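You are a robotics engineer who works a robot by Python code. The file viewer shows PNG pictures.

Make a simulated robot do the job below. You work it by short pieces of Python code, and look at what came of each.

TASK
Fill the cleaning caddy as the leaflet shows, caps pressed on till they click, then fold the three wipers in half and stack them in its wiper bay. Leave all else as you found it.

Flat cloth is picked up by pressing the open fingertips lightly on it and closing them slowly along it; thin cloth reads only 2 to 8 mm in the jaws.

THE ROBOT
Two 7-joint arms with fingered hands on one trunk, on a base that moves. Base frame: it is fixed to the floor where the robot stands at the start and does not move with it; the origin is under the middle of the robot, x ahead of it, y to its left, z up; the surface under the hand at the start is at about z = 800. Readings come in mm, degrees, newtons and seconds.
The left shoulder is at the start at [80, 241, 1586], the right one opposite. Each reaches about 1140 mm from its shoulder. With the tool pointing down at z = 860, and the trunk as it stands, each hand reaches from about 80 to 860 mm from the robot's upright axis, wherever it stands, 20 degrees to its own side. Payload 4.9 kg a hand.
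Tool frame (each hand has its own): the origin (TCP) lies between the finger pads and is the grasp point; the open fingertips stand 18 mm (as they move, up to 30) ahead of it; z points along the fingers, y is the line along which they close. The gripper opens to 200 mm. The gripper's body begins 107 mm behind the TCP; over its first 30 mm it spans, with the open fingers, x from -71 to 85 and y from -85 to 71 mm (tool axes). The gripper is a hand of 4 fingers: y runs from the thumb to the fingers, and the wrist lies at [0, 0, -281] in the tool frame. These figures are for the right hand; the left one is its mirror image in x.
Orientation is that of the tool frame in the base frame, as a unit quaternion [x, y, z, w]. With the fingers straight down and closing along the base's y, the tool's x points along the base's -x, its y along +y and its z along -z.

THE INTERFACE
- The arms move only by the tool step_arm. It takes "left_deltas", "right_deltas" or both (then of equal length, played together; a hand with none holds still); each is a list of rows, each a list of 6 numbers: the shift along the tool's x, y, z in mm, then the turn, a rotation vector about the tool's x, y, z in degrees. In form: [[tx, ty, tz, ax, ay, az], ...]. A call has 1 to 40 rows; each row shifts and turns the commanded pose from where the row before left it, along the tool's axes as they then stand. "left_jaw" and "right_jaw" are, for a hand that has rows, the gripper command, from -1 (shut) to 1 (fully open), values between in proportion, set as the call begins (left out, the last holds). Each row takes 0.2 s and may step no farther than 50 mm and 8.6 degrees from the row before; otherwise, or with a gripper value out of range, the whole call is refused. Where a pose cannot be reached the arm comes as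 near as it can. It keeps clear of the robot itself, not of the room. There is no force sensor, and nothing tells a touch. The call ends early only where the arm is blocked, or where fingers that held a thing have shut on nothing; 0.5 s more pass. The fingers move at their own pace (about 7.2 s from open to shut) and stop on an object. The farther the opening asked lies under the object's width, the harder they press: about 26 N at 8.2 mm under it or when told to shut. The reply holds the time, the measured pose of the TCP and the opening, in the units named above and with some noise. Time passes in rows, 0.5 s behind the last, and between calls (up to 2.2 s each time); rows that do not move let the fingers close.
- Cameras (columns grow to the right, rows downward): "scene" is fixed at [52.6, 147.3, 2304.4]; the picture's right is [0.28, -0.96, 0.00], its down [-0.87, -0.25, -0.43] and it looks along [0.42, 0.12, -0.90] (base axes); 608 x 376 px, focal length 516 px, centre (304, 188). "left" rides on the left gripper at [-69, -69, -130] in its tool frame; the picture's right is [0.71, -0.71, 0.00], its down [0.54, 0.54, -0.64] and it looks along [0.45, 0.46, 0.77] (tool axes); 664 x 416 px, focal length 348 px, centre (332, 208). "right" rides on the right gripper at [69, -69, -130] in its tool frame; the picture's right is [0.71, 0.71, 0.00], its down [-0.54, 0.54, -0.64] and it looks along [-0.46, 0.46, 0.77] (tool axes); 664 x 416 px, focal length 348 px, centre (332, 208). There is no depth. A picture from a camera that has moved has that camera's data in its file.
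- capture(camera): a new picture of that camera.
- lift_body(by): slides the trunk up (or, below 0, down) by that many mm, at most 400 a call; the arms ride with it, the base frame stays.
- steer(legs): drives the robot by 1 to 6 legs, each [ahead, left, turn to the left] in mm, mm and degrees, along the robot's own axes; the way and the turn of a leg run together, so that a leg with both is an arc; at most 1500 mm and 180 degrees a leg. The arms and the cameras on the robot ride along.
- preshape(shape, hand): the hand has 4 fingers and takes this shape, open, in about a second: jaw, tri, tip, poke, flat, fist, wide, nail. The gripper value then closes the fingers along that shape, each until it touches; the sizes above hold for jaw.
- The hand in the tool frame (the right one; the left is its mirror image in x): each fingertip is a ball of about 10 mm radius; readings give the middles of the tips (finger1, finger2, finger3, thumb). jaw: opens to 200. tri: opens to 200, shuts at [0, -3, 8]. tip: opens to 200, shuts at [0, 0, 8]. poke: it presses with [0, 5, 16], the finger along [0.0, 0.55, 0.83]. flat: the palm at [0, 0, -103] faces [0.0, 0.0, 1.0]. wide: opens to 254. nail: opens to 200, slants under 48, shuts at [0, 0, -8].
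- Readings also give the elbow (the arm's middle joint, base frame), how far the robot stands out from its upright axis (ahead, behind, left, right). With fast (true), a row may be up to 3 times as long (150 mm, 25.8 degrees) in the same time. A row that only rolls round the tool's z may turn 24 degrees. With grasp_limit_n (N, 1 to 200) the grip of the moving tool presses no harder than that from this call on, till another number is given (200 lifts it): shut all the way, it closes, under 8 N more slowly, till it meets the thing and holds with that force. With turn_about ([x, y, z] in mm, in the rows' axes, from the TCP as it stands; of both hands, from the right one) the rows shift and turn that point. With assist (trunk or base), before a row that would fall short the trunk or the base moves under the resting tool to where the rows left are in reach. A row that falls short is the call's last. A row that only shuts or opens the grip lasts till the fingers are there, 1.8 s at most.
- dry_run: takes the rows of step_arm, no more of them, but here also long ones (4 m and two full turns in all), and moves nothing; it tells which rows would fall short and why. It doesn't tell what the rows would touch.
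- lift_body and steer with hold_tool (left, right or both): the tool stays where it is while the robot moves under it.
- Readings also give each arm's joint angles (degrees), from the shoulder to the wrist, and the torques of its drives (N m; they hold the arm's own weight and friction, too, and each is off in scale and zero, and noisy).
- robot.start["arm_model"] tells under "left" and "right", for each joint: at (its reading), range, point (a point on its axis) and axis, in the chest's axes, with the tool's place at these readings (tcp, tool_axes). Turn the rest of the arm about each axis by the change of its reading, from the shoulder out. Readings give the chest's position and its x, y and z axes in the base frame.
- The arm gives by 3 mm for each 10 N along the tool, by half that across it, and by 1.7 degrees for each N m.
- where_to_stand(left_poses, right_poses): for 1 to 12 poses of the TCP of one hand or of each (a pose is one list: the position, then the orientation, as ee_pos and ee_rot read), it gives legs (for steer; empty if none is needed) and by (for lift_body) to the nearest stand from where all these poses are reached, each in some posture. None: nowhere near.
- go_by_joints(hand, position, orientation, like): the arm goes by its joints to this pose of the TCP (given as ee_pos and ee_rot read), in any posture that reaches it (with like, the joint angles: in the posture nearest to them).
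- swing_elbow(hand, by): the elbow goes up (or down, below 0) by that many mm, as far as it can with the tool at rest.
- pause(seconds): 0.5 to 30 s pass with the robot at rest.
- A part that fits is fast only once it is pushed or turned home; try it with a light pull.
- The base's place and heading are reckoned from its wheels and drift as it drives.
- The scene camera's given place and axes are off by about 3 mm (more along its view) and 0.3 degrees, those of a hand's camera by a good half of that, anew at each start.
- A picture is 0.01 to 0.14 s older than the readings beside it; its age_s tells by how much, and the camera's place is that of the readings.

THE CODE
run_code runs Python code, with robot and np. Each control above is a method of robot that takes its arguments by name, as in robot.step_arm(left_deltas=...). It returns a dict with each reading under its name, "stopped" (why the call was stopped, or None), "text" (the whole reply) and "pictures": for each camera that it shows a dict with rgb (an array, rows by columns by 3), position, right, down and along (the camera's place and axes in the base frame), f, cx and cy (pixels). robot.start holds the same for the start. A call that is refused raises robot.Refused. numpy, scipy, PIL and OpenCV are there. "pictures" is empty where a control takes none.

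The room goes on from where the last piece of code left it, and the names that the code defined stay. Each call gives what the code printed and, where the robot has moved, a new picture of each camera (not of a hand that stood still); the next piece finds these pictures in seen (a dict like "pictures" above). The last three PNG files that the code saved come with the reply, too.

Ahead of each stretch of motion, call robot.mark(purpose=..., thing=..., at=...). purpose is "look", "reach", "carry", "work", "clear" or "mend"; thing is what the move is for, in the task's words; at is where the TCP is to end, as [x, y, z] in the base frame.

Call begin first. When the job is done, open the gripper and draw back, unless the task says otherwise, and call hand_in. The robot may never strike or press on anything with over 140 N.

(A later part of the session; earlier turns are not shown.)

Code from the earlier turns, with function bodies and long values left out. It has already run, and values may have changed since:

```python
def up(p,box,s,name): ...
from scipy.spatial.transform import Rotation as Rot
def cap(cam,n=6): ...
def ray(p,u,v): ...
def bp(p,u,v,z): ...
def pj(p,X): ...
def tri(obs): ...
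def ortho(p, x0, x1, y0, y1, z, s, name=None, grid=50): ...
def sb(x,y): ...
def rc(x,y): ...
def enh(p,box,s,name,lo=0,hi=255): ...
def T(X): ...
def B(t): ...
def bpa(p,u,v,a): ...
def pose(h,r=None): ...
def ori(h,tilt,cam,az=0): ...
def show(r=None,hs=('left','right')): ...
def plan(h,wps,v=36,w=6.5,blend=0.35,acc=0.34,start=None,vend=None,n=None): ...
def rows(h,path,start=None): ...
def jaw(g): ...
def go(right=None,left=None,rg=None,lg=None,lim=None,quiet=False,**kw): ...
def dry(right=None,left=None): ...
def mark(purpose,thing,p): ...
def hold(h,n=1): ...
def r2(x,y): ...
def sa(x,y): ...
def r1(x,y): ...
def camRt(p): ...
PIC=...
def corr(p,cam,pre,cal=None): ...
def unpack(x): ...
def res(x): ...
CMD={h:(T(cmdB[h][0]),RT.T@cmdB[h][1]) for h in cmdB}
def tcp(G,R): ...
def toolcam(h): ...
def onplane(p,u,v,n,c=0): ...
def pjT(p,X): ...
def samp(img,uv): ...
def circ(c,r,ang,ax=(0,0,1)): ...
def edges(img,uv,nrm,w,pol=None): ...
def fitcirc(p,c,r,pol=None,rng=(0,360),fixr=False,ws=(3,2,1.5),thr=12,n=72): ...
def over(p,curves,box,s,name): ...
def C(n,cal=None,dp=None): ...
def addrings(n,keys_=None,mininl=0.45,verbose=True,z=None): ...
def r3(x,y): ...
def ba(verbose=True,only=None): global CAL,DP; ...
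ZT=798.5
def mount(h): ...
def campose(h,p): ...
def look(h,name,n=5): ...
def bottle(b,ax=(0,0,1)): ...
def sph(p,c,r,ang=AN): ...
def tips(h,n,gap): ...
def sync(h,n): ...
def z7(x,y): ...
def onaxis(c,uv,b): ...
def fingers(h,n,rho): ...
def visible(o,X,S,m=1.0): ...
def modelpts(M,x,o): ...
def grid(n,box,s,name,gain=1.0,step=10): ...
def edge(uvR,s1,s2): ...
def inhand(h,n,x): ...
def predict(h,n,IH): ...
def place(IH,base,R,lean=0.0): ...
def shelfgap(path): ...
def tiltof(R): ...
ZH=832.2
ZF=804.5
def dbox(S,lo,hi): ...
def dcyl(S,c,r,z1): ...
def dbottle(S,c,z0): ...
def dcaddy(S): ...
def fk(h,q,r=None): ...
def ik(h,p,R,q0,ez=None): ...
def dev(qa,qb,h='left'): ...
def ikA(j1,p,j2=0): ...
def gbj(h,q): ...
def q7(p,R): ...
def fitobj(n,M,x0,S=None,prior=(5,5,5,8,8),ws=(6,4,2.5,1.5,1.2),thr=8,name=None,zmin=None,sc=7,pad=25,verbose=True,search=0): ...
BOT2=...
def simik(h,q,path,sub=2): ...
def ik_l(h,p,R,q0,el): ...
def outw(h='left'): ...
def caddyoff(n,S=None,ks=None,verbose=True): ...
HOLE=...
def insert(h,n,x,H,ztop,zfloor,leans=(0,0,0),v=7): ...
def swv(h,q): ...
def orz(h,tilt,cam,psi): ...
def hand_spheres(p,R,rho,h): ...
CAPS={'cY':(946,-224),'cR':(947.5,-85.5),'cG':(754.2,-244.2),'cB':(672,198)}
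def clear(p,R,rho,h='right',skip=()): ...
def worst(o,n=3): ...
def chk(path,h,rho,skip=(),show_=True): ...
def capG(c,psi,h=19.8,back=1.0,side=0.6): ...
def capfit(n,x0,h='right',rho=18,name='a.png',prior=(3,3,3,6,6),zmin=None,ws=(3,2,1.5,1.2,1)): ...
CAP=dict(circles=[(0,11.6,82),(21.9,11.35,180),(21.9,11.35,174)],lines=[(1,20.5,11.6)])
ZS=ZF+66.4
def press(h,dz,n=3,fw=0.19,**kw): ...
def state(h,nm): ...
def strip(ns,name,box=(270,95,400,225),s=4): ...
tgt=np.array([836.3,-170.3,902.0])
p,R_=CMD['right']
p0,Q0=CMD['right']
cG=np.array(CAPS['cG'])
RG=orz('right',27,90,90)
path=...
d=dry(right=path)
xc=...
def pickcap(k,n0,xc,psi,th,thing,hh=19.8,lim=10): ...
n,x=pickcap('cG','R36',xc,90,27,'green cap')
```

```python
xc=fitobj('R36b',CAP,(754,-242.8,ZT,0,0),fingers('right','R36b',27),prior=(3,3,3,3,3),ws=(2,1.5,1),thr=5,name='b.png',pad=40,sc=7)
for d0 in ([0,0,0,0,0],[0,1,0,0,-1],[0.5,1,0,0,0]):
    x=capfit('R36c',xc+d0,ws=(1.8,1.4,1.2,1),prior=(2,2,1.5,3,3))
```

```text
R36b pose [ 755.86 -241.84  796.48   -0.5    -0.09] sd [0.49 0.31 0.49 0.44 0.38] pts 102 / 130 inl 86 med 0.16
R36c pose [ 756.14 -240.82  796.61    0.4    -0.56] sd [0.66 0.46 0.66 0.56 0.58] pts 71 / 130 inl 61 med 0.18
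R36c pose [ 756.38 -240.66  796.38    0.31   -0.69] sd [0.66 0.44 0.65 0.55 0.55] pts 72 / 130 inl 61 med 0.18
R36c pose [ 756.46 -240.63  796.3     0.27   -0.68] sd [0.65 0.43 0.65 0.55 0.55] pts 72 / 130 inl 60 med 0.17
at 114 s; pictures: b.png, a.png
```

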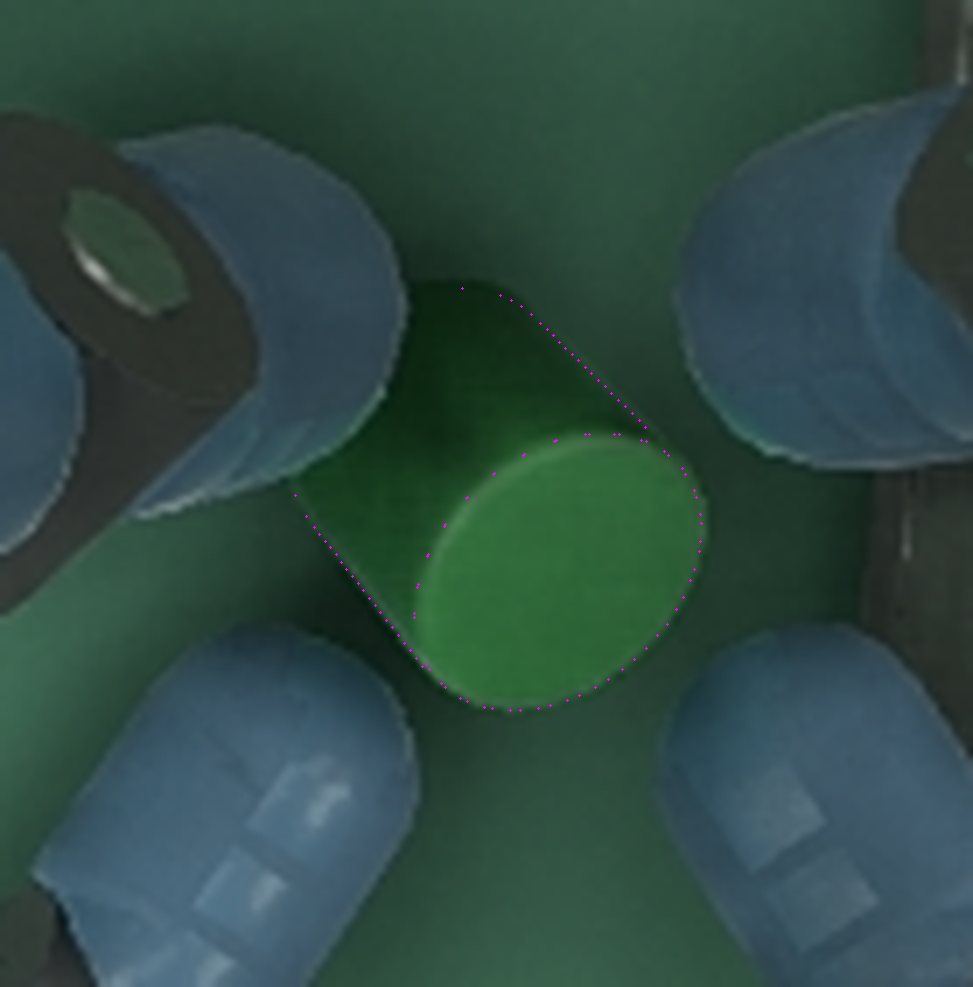

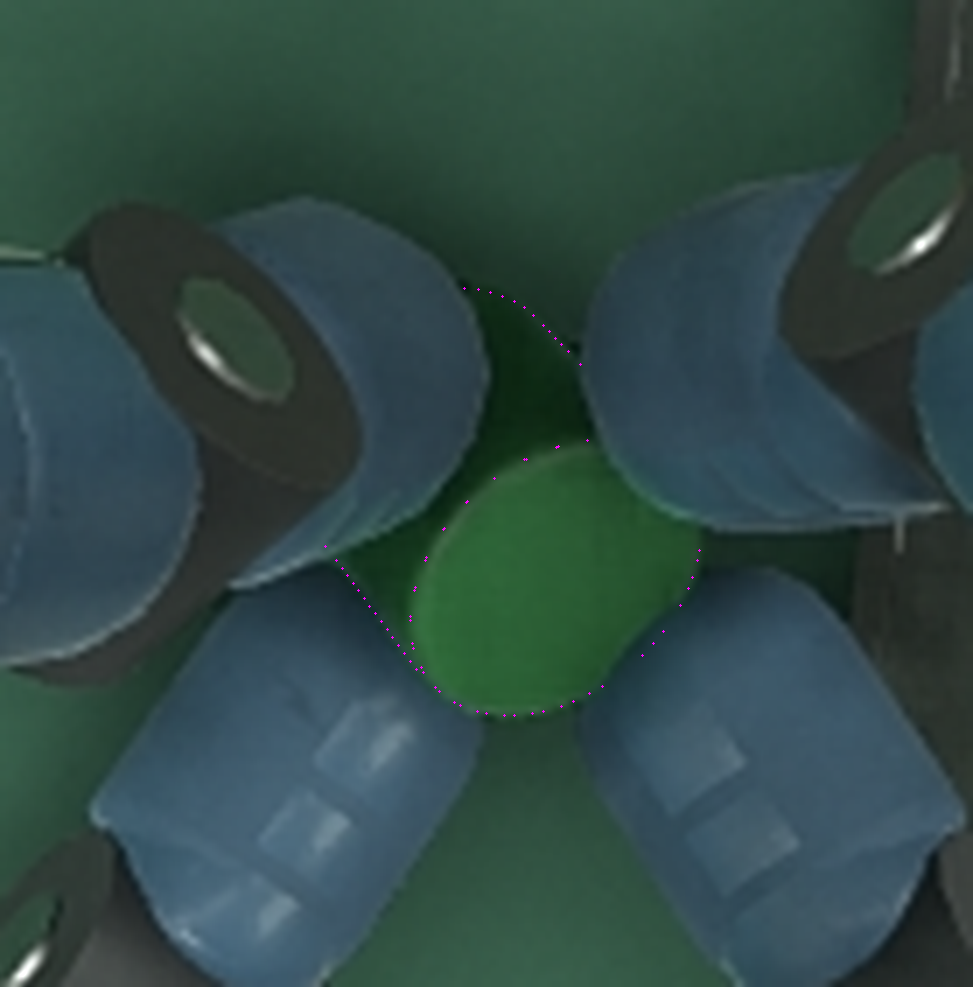

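```python
x=np.array([754.6,-241.7,798.3,0.5,-0.5]); IH=inhand('right','R36c',x); sync('right','R36c'); p0,Q0=CMD['right']
ph,Rh=place(IH,(840.0,-124.7,ZF+87),ori('right',27,90),lean=0.5); print(tiltof(Rh))
path=plan('right',[(p0+[0,-2,40],Q0,16),(tcp((765,-215,905),orz('right',27,90,55)),orz('right',27,90,55)),(ph+[-18,-6,16],ori('right',28,90)),(ph+[0,0,6],Rh,12),(ph,Rh,8)],w=7.5)
m=chk(path,'right',19); print('base',[(p+R@IH[0]).round(0).tolist() for p,R in path]); d=dry(right=path)
def caphover(n,k):
    look('right',n); pr_=predict('right',n,IH); x=capfit(n,pr_,ws=(2.2,1.6,1.2,1),prior=(1.5,1.5,1,3,3)); print('pred',pr_.round(2))
    xb=fitobj(n,BOT2,(*HOLE[k][:2],ZF,0,0),fingers('right',n,19),prior=(2,2,0,0,0),zmin=ZH+1,ws=(3,2,1.5,1.2))
    return x,xb
if 'every row' in d['text'] and m['shelf']>11:
    mark('carry','green cap',ph); go(right=path,rg=0,lim=18)
    x,xb=caphover('R37','hG')
```

```text
27.0
19 rows; least clearances [('table', 7.2, 0), ('hG', 12.9, 18), ('caddy', 15.3, 0), ('hY', 18.3, 18), ('shelf', 21.0, 17), ('hB', 26.9, 18)]
base [[755.0, -242.0, 803.0], [755.0, -242.0, 813.0], [755.0, -243.0, 828.0], [756.0, -241.0, 842.0], [758.0, -235.0, 853.0], [761.0, -228.0, 863.0], [763.0, -222.0, 874.0], [767.0, -215.0, 883.0], [773.0, -205.0, 888.0], [781.0, -193.0, 891.0], [789.0, -181.0, 894.0], [797.0, -169.0, 897.0], [805.0, -158.0, 900.0], [812.0, -146.0, 903.0], [820.0, -135.0, 906.0], [829.0, -128.0, 904.0], [837.0, -126.0, 898.0], [840.0, -125.0, 894.0], [840.0, -125.0, 892.0]]
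every row is in reach
right fingertips at the last pose, as now bent (base frame): [[725.0, 460.0, 916.0], [743.0, 439.0, 917.0], [724.0, 423.0, 906.0], [708.0, 444.0, 905.0]]
clock 118.4 stopped None chest z 1305.8
right: p [ 835.7 -125.2  917.6] zax [ 0.451 -0.012 -0.893] gap 17.8 wrist [ 709. -122. 1168.] elbow [ 458. -455. 1194.] q [34.6, 75.7, -92.6, 93.4, 51.6, -75.6, 107.3] | err [ 0.6 -1.7 -0.1] rot [-0.   0.3 -0.1]
R37 cam-derived err [ 1.1 -0.4 -1.2] [0.07 0.31 0.02]
R37 pose [ 841.43 -126.41  888.38    0.6     0.41] sd [0.54 0.68 0.84 0.75 0.64] pts 69 / 130 inl 52 med 0.27
pred [ 840.92 -125.06  890.31   -0.19   -0.07]
R37 pose [ 840.95 -126.    804.5     0.      0.  ] sd [0.21 0.13] pts 28 / 206 inl 24 med 0.23
at 118 s; pictures: scene, right, a.png
```

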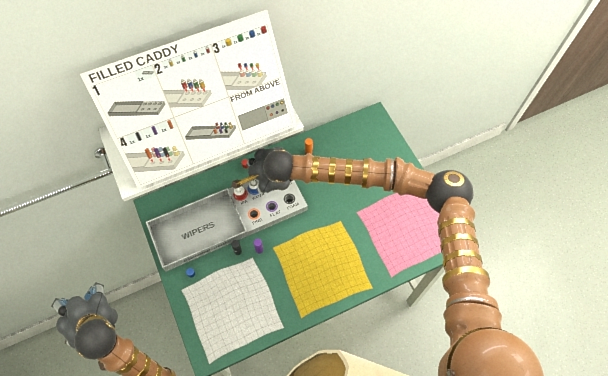

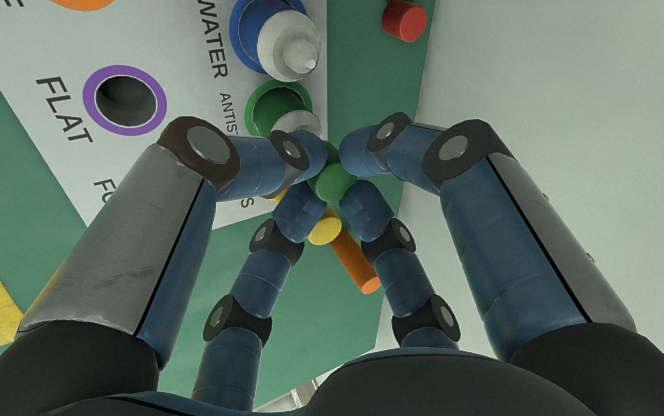

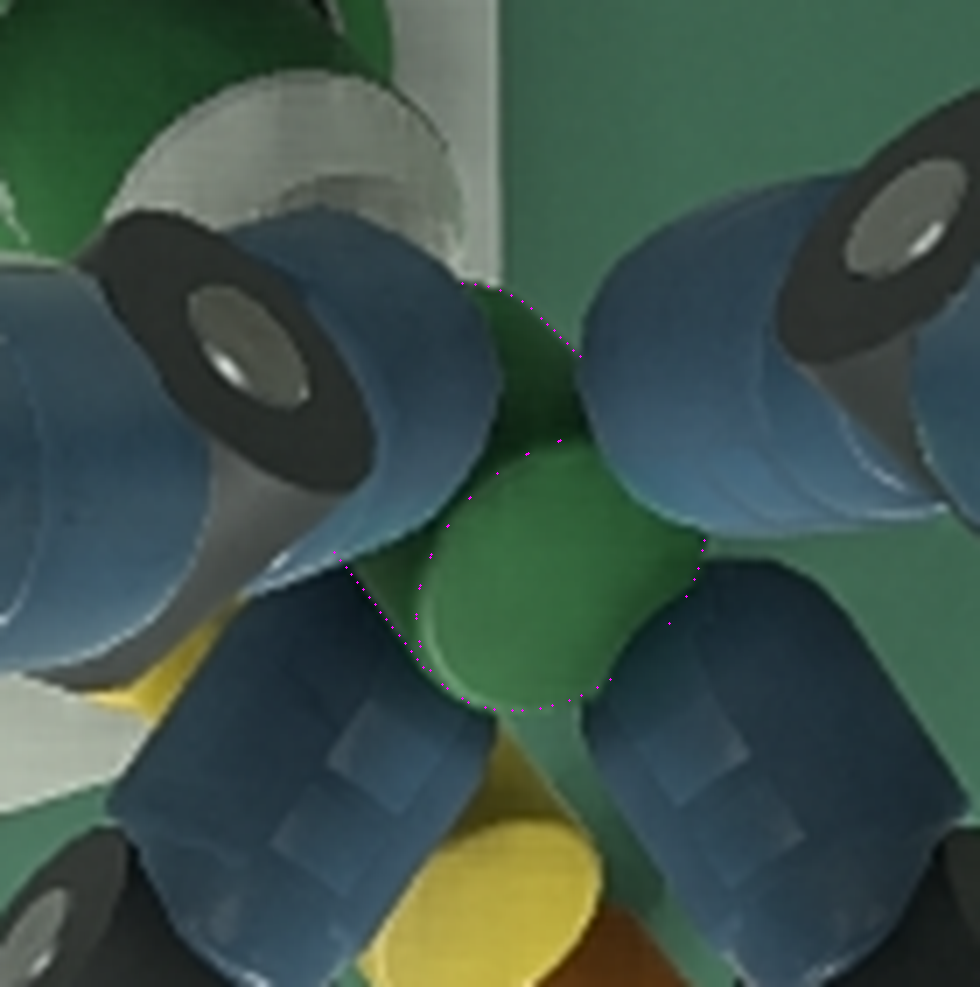

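```python
def capon(n,H,thing,leans=(0,0,0),dz=12):
    sync('right',n); R_=CMD['right'][1]
    w1=place(IH,(*H,ZS+13),R_,leans[0]); w2=place(IH,(*H,ZS+6),R_,leans[1]); w3=place(IH,(*H,ZS+1),R_,leans[2])
    path=plan('right',[(*w1,4),(*w2,3),(*w3,3)]); m=chk(path,'right',19); print('tilt',tiltof(w3[1]))
    if m['shelf']<8: return None
    mark('work',thing,w3[0]); go(right=path,quiet=True); state('right',n+'a')
    press('right',dz,n=6,rg=0,lim=200); q=state('right',n+'b'); return w3
w3=capon('R37',(840.4,-125.2),'green cap')
strip(['R37a','R37b'],'a.png',s=6)
```

```text
8 rows; least clearances [('hG', 2.2, 7), ('hY', 13.6, 7), ('hB', 17.9, 7), ('shelf', 20.0, 0), ('caddy', 42.6, 7), ('hR', 54.0, 7)]
tilt 26.5
R37a tcp [ 835.4 -124.1  899.7] give [-0.3 -0.   1.5] rot [ 0.1 -0.3  0. ] gap 17.9 tq [1.16, 29.0, 14.68, 2.46] stop None
R37b tcp [ 836.6 -123.4  896.4] give [-1.4  0.6 10.2] rot [ 0.1 -0.3 -0. ] gap 19.1 tq [0.32, 20.82, 6.84, -1.76] stop None
at 122 s; pictures: scene, right, a.png
```

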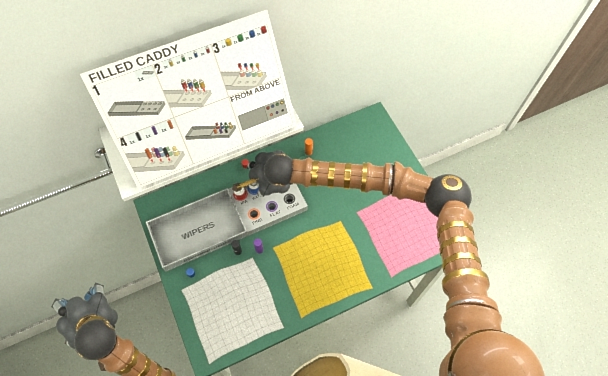

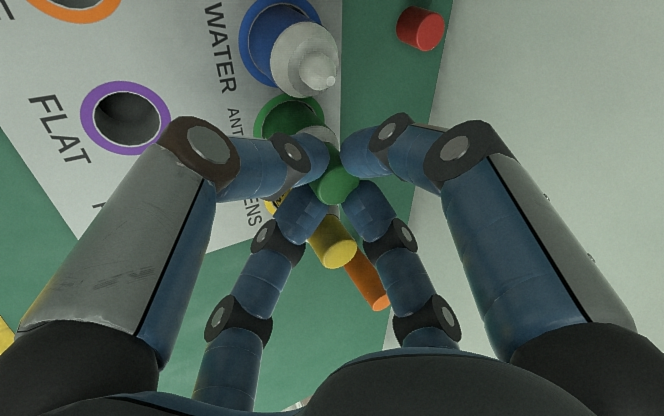

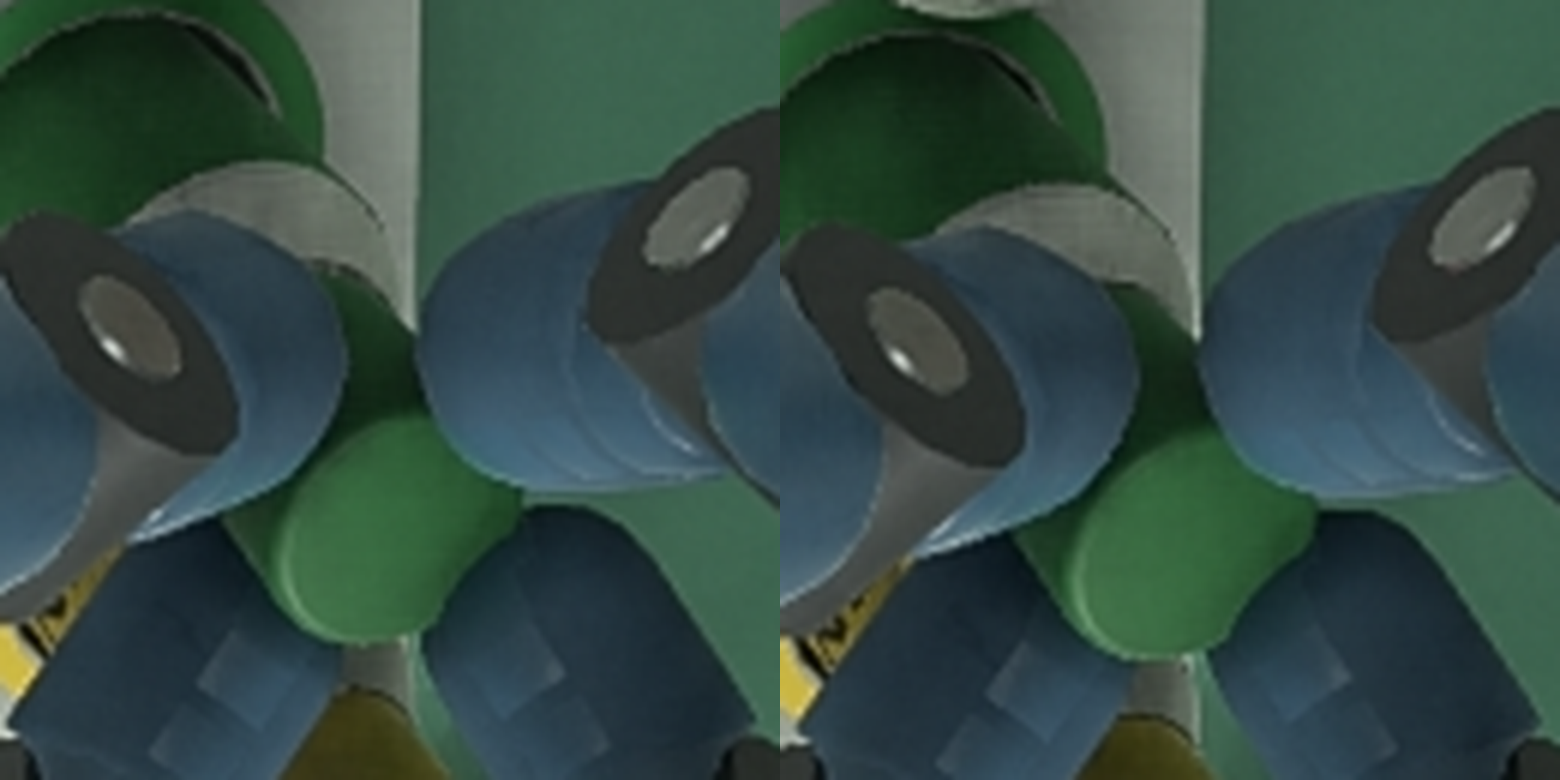

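```python
def pulltest(n,k,thing,w3,extra=3):
    if extra: press('right',extra,n=2)
    q=state('right',n+'c'); R_=CMD['right'][1]; tgt=np.array([w3[0][0]+0.3,w3[0][1],q[2]+7.5])
    go(right=plan('right',[(tgt,R_,5)]),quiet=True); state('right',n+'d')
    for m_ in (n+'c',n+'d'):
        fitobj(m_,BOT2,(*HOLE[k][:2],ZF+(6 if m_[-1]=='d' else 0),0,0),fingers('right',m_,19),prior=(1,1,5,0,0),zmin=ZH+1,ws=(3,2,1.5,1.2))
    strip([n+'a',n+'c',n+'d'],'a.png',box=(245,80,395,220),s=4); return np.array([tgt[0],tgt[1],q[2]+1.0])
seat=pulltest('R37','hG','green cap',w3)
```

```text
R37c tcp [ 836.6 -123.1  895.5] give [-2.   0.9 12.4] rot [ 0.1 -0.3 -0. ] gap 19.5 tq [0.16, 19.37, 5.4, -1.97] stop None
R37d tcp [ 835.5 -124.1  903.2] give [-0.5 -0.1  0.2] rot [ 0.1 -0.1  0. ] gap 18.3 tq [1.01, 31.42, 17.15, 2.31] stop None
R37c pose [ 841.5  -124.6   806.24    0.      0.  ] sd [0.75 0.92 1.59] pts 28 / 206 inl 22 med 0.25
R37d pose [ 837.31 -120.87  819.73    0.      0.  ] sd [1.41 1.7  2.98] pts 30 / 206 inl 24 med 0.15
at 124 s; pictures: scene, right, a.png
```

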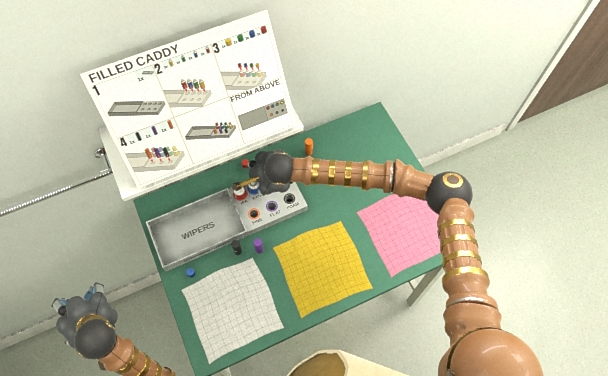

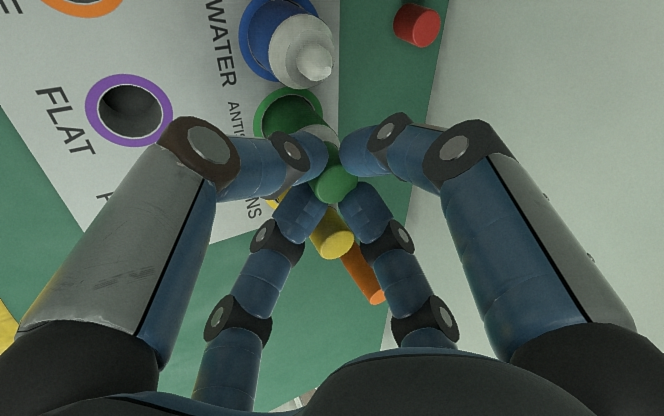

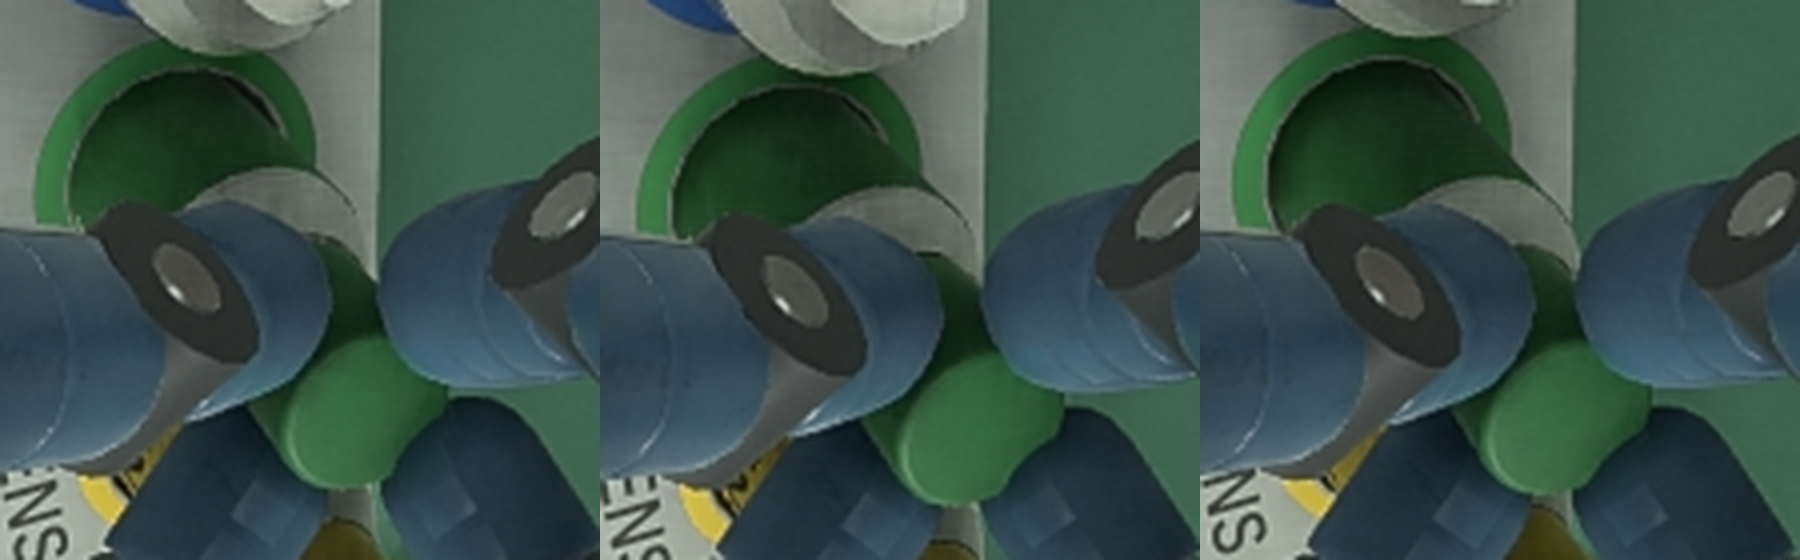

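```python
def setdown(n,thing,seat):
    R_=CMD['right'][1]; mark('work',thing,seat); go(right=plan('right',[(seat,R_,3)]),quiet=True)
    mark('clear',thing,seat+[-14,0,34]); go(right=hold('right',2),rg=34,quiet=True); state('right',n+'e')
CAPPED={'hY','hG'}
setdown('R37','green cap',seat); strip(['R37e'],'b.png',box=(245,80,395,220),s=6)
p0,Q0=CMD['right']; cB=np.array(CAPS['cB']); R27=ori('right',27,90)
path=plan('right',[(p0+[-2,0,16],R27,8),(p0+[-16,4,38],R27,16),(tcp((735,60,925),R27),R27),(tcp((cB[0],cB[1]-8,875),R27),R27),(tcp((cB[0]-2,cB[1],850),R27),R27,14)])
m=chk(path,'right',27); d=dry(right=path)
if 'every row' in d['text']:
    mark('reach','blue cap',path[-1][0]); go(right=path)
    c=look('right','R38'); xc=fitobj('R38',CAP,(*cB,ZT,0,0),fingers('right','R38',27),prior=(5,5,0,0,0),search=6,name='a.png',pad=40,sc=7)
```

```text
R37e tcp [ 835.5 -123.9  896.4] give [-0.5  0.2 -0.1] rot [ 0.1 -0.2  0. ] gap 33.9 tq [0.74, 31.15, 16.81, 2.85] stop None
18 rows; least clearances [('hG', 4.1, 0), ('hY', 12.7, 0), ('hB', 14.6, 0), ('cB', 15.6, 17), ('caddy', 24.3, 17), ('shelf', 25.0, 2)]
every row is in reach
right fingertips at the last pose, as now bent (base frame): [[390.0, 605.0, 859.0], [414.0, 577.0, 859.0], [388.0, 556.0, 842.0], [364.0, 584.0, 842.0]]
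clock 131.0 stopped None chest z 1306.3
right: p [667.4 196.  857.6] zax [ 0.454 -0.002 -0.891] gap 34.5 wrist [ 540.  197. 1108.] elbow [ 497. -217. 1145.] q [2.0, 69.2, -93.5, 91.2, 41.9, -87.6, 136.5] | err [ 1.1 -2.   0.5] rot [-0.   0.  -0.2]
R38 cam-derived err [ 1.4 -0.6 -0.7] [-0.01  0.02 -0.08]
R38 pose [673.56 199.78 798.5    0.     0.  ] sd [0.11 0.09] pts 66 / 130 inl 52 med 0.25
at 131 s; pictures: scene, right, b.png, a.png
```

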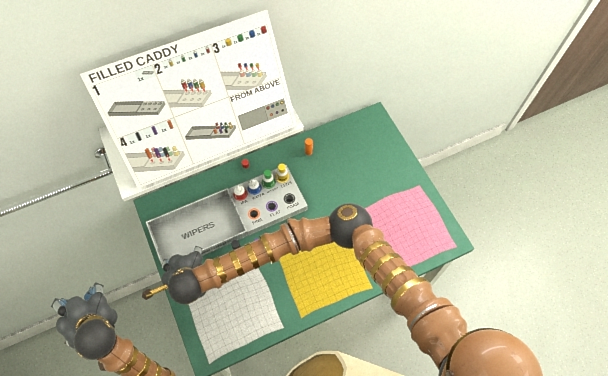

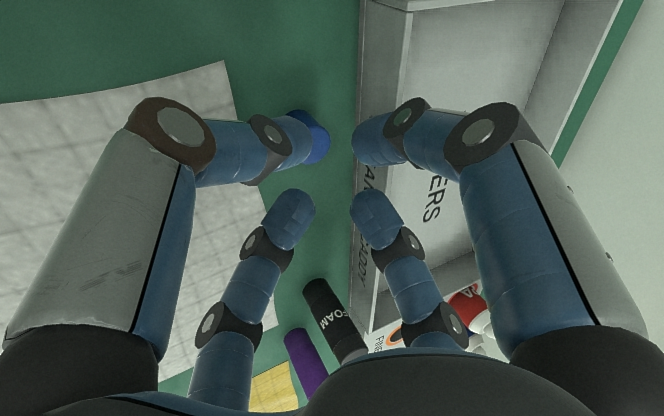

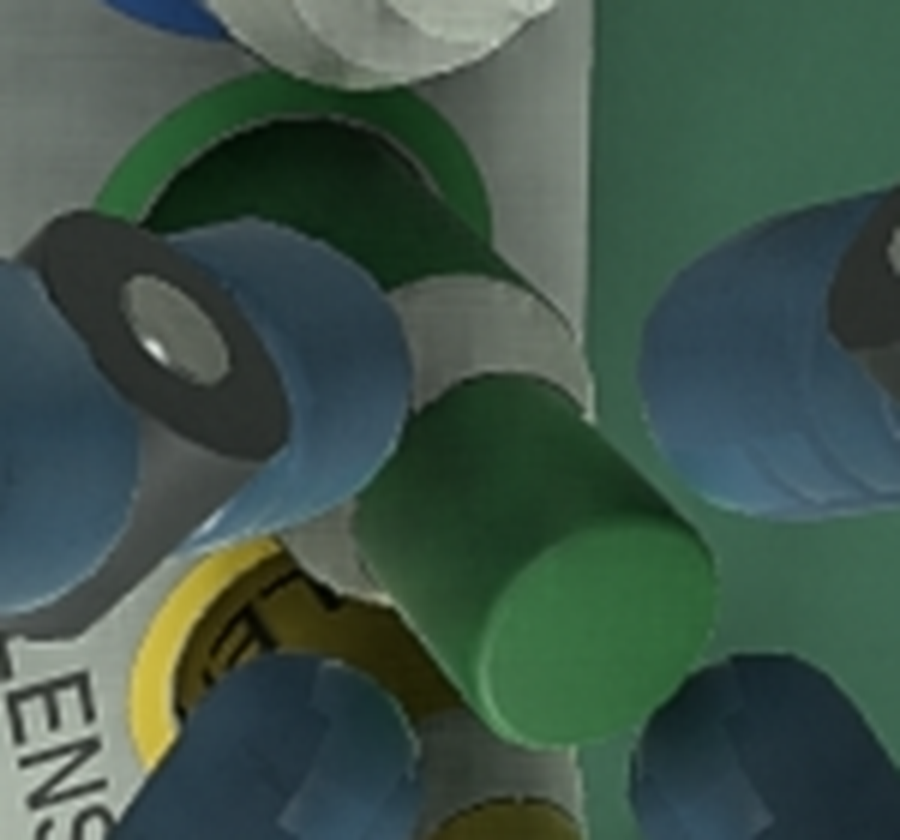

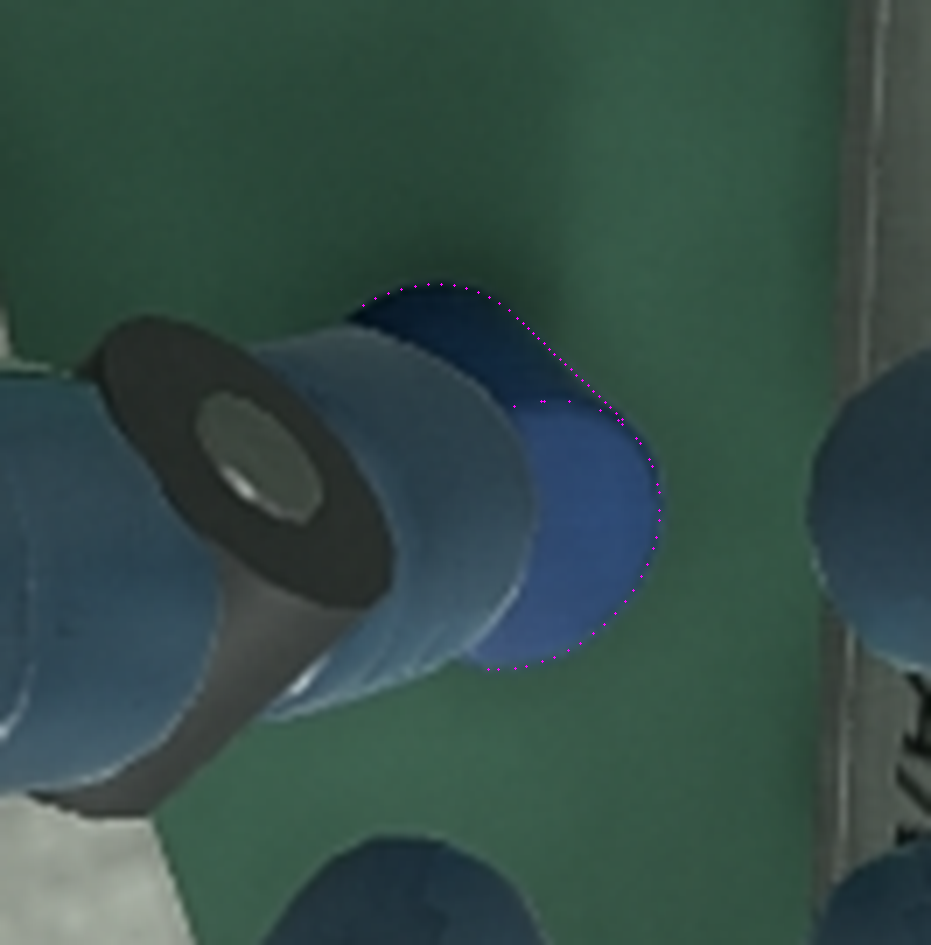

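```python
def pickcap(k,n0,xc,psi,th,thing,hh=19.8,lim=10):
    sync('right',n0); CAPS[k]=tuple(xc[:2]); R_=orz('right',th,90,psi); Gc=capG(xc,psi,hh+0.2)
    path=plan('right',[(tcp(Gc+[0,0,14],R_),R_,9),(tcp(Gc,R_),R_,7)]); chk(path,'right',27)
    mark('reach',thing,path[-1][0]); go(right=path,rg=33)
    n=n0+'b'; look('right',n); xc=fitobj(n,CAP,xc,fingers('right',n,27),prior=(5,5,0,0,0),search=3)
    q,Q=campose('right',PIC[n][0]); G=q+8*Q[:,2]; dl=capG(xc,psi,hh-0.6)-G; print('G',G,'corr',dl)
    if np.abs(dl).max()>3: return None,None
    xf=capfit(n,xc,rho=27,ws=(1.8,1.4,1.2,1),prior=(2,2,1.5,3,3),name=None)
    p,R_=CMD['right']; go(right=[(p+dl,R_)]*4,rg=0,lim=lim)
    n=n0+'c'; look('right',n); x=capfit(n,xf,ws=(2,1.6,1.2,1),prior=(2,2,1.5,4,4)); CAPS.pop(k)
    x=xc+(x-xf); print('held',x.round(2)); return n,x
n,x=pickcap('cB','R38',xc,0,25,'blue cap'); IH=inhand('right',n,x)
```

```text
6 rows; least clearances [('table', 1.9, 5), ('cB', 4.3, 5), ('caddy', 9.1, 5), ('tK', 84.1, 5), ('hB', 99.0, 0), ('hR', 99.0, 0)]
clock 132.5 stopped None chest z 1305.9
right: p [668.6 199.6 827.2] zax [ 0.424 -0.003 -0.906] gap 34.5 wrist [ 549.  200. 1082.] elbow [ 492. -209. 1133.] q [1.0, 67.7, -94.1, 87.6, 42.3, -85.0, 135.3] | err [-0.6 -0.8  1.4] rot [-0.1 -0.1 -0.1]
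R38b cam-derived err [-0.4  0.6  0.4] [-0.1  -0.14 -0.1 ]
R38b pose [673.82 199.64 798.5    0.     0.  ] sd [0.08 0.11] pts 88 / 130 inl 53 med 0.38
G [672.21844138 200.93228113 818.94482746] corr [ 0.601289   -0.69041819 -1.24482746]
R38b pose [675.06 197.1  795.58   0.94  -0.01] sd [0.35 0.55 0.58 0.43 0.47] pts 100 / 130 inl 79 med 0.23
clock 133.7 stopped None chest z 1305.8
right: p [669.4 198.4 825.9] zax [ 0.424 -0.003 -0.906] gap 21.8 wrist [ 550.  199. 1080.] elbow [ 492. -211. 1133.] q [1.2, 67.6, -94.1, 87.6, 42.2, -84.9, 135.3] | err [-0.4 -1.3  1.4] rot [-0.1 -0.1 -0.1]
R38c cam-derived err [0.  0.  0.4] [-0.11 -0.16 -0.11]
R38c pose [673.55 200.02 798.     0.29  -0.78] sd [0.35 0.46 0.59 0.57 0.45] pts 72 / 130 inl 61 med 0.19
held [672.32 202.56 800.92  -0.65  -0.77]
at 134 s; pictures: scene, right, a.png
```

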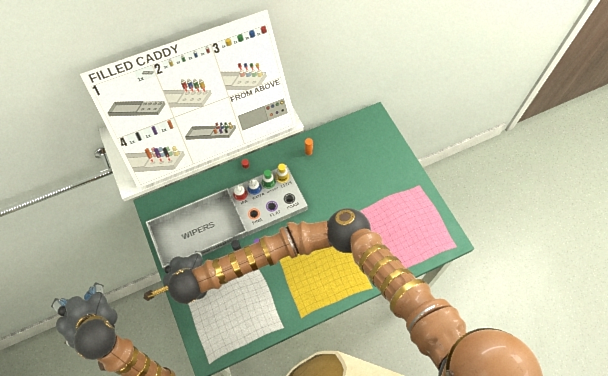

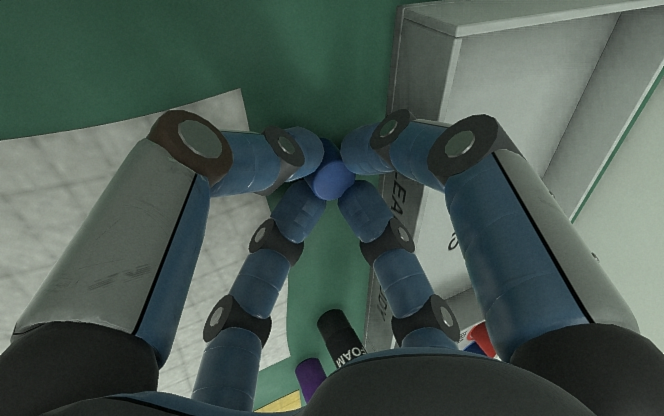

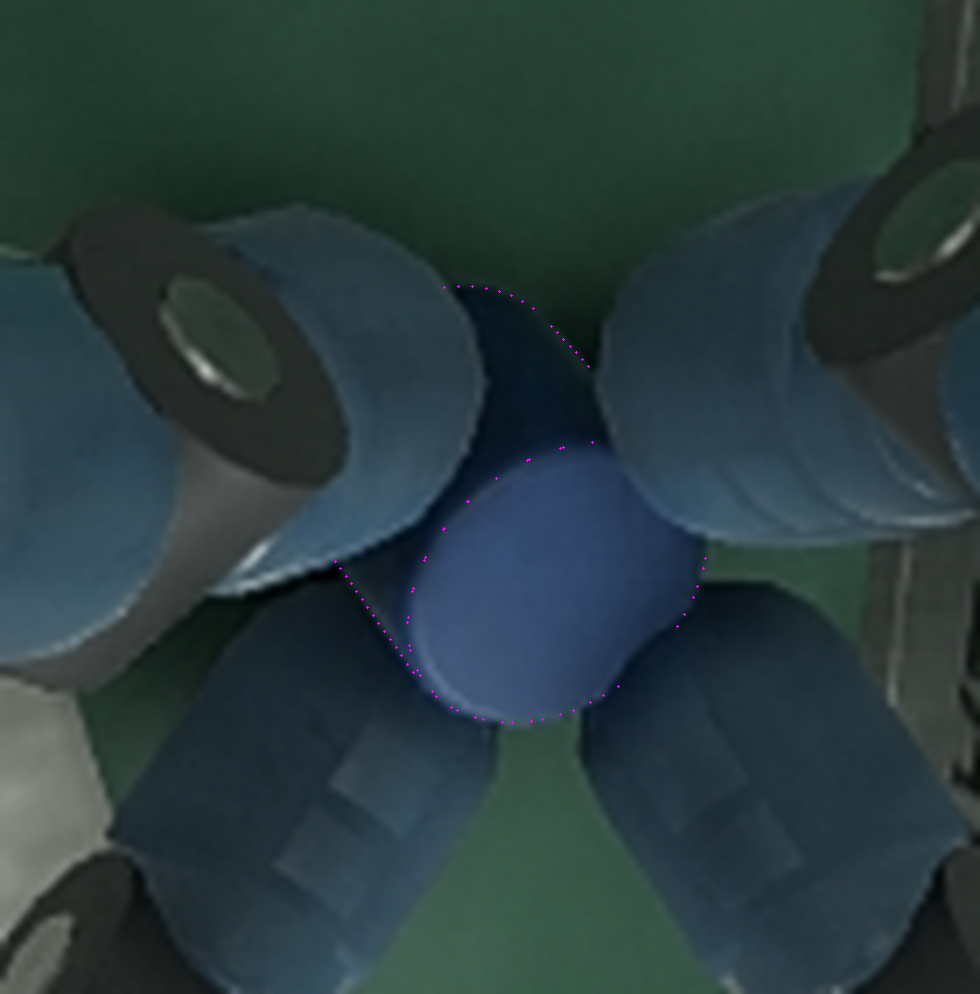

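```python
x=np.array([673.6,199.8,798.4,0,0]); IH=inhand('right','R38c',x); sync('right','R38c'); p0,Q0=CMD['right']
ph,Rh=place(IH,(839.9,-76.5,ZF+87.5),ori('right',25,90),lean=1.0); print(tiltof(Rh))
path=plan('right',[(p0+[-2,0,45],Q0,18),(tcp((715,110,915),R27),R27),(ph+[-24,16,17],R27),(ph+[0,0,6],Rh,12),(ph,Rh,8)])
m=chk(path,'right',19); print('base',[(p+R@IH[0]).round(0).tolist() for p,R in path]); d=dry(right=path)
if 'every row' in d['text'] and m['shelf']>11:
    mark('carry','blue cap',ph); go(right=path,rg=0,lim=18)
    x,xb=caphover('R39','hB')
```

```text
26.2
17 rows; least clearances [('table', 8.3, 0), ('hB', 13.6, 16), ('caddy', 13.7, 0), ('shelf', 16.0, 15), ('hG', 17.6, 16), ('hR', 28.0, 16)]
base [[673.0, 200.0, 803.0], [673.0, 200.0, 814.0], [672.0, 200.0, 831.0], [677.0, 189.0, 848.0], [690.0, 163.0, 865.0], [704.0, 135.0, 881.0], [719.0, 106.0, 894.0], [736.0, 76.0, 898.0], [754.0, 45.0, 901.0], [772.0, 15.0, 903.0], [790.0, -16.0, 906.0], [808.0, -45.0, 908.0], [821.0, -63.0, 907.0], [830.0, -70.0, 903.0], [837.0, -75.0, 898.0], [840.0, -76.0, 894.0], [840.0, -76.0, 892.0]]
every row is in reach
right fingertips at the last pose, as now bent (base frame): [[694.0, 497.0, 918.0], [710.0, 475.0, 917.0], [692.0, 461.0, 907.0], [674.0, 480.0, 906.0]]
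STOPPED stopped in row 8 (right hand): the held thing left the tool; the commanded pose is now the measured one
clock: 135.5
left_ee_pos: [190.7, 769.1, 974.3]
left_ee_rot: [0.698, 0.638, 0.3, -0.125]
left_finger_gap: 43.0
left_shape: jaw
left_fingertips: [[-30.3, -0.4, 7.7], [-0.5, 31.3, 7.9], [30.2, -0.2, 7.2], [0.5, -30.6, 7.7]]
left_joint angles: [3.5, 15.8, 20.0, 130.1, -6.0, -106.6, -73.0]
left_joint torques: [1.29, 19.27, 0.73, 10.35, -0.31, 1.35, 0.35]
left_elbow: [15.0, 356.0, 886.0]
right_ee_pos: [480.6, 537.0, 920.7]
right_ee_rot: [0.717, 0.657, 0.232, 0.009]
right_finger_gap: 0.0
right_shape: jaw
right_fingertips: [[13.8, 0.4, 10.2], [0.7, 11.2, 9.9], [-12.4, 0.1, 10.3], [0.2, -10.2, 8.8]]
r
clock 135.5 stopped stopped in row 8 (right hand): the held thing left the tool; the commanded pose is now the measured one chest z 1305.2
right: p [713.1 104.1 920.7] zax [ 0.452  0.003 -0.892] gap 0.0 wrist [ 586.  103. 1171.] elbow [ 506. -305. 1181.] q [13.7, 74.0, -91.9, 98.8, 47.0, -88.1, 130.1] | err [0. 0. 0.] rot [0. 0. 0.]
R39 cam-derived err [ 0.2  1.2 -1. ] [-0.    0.02  0.11]
R39 pose [718.13 104.1  893.61  -1.7    0.57] sd [0.6  0.8  0.86 0.95 0.81] pts 27 / 130 inl 17 med 0.3
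pred [717.86 105.45 893.28  -1.67  -0.24]
numpy/_core/fromnumeric.py:3860: RuntimeWarning: Mean of empty slice.
  return _methods._mean(a, axis=axis, dtype=dtype,
numpy/_core/_methods.py:144: RuntimeWarning: invalid value encountered in scalar divide
  ret = ret.dtype.type(ret / rcount)
R39 pose [839.9 -76.5 804.5   0.    0. ] sd [2. 2.] pts 0 / 206 inl 0 med nan
at 135 s; pictures: scene, right, a.png
```

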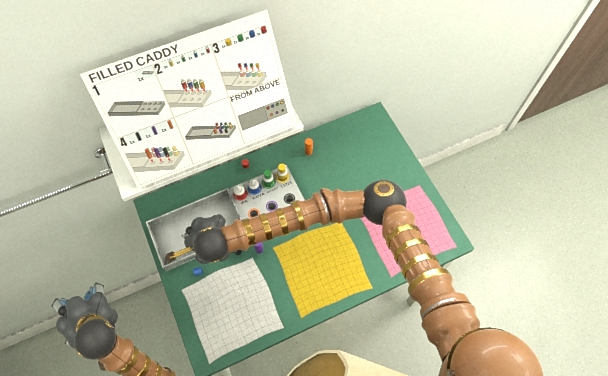

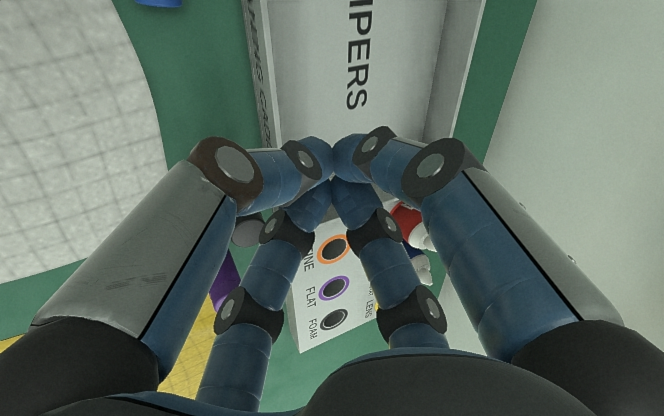

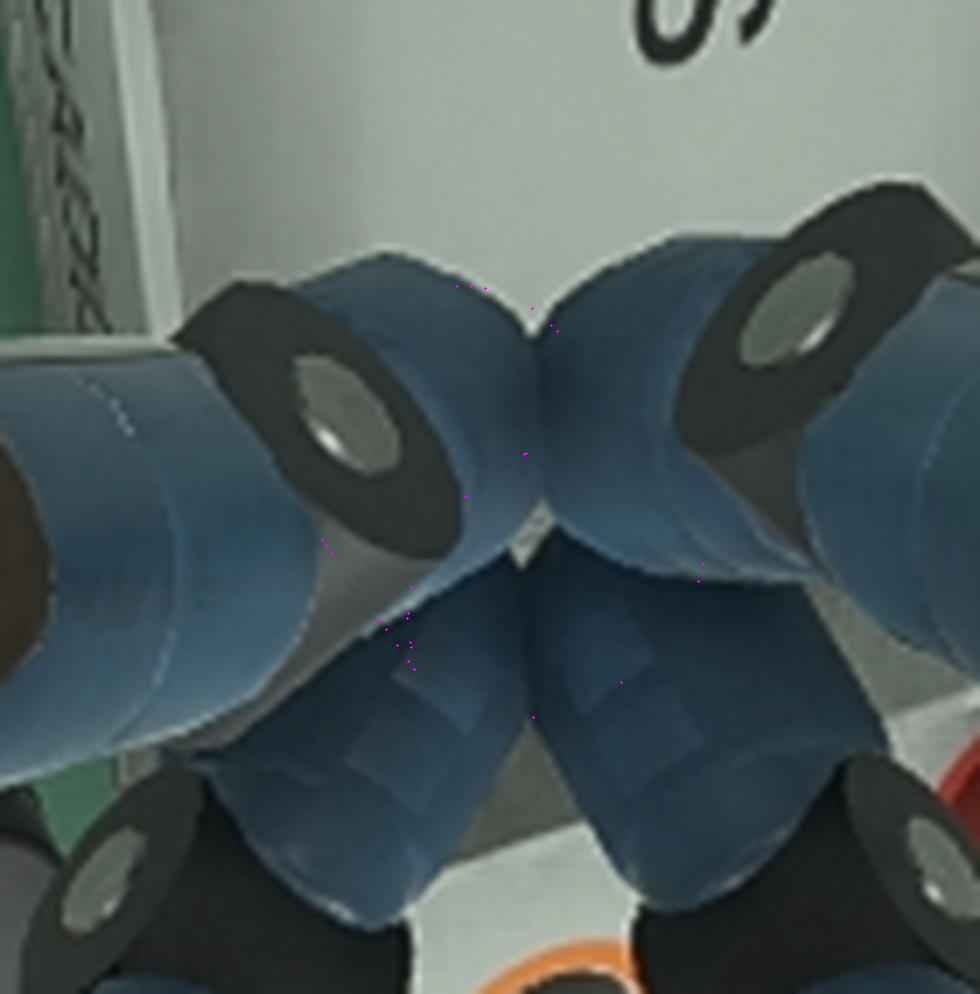

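```python
S4=cap('scene',12); PIC['S4']=(S4,'scene',True)
grid('S4',(178,255,218,290),24,'a.png',1.2); grid('R39',(110,0,210,40),12,'b.png',1.5)
print(T(bp(C('S4'),197.5,271.5,ZT+11.6)))
c=C('R39')
for uv in ((136,2),(182,4),(160,7)): print(T(bp(c,*uv,ZT+11.6)).round(1))
```

```text
[668.90021615 180.74987389 810.1       ]
[656.8 168.7 810.1]
[678.6 166.3 810.1]
[667.4 165.7 810.1]
at 135 s; pictures: a.png, b.png
```

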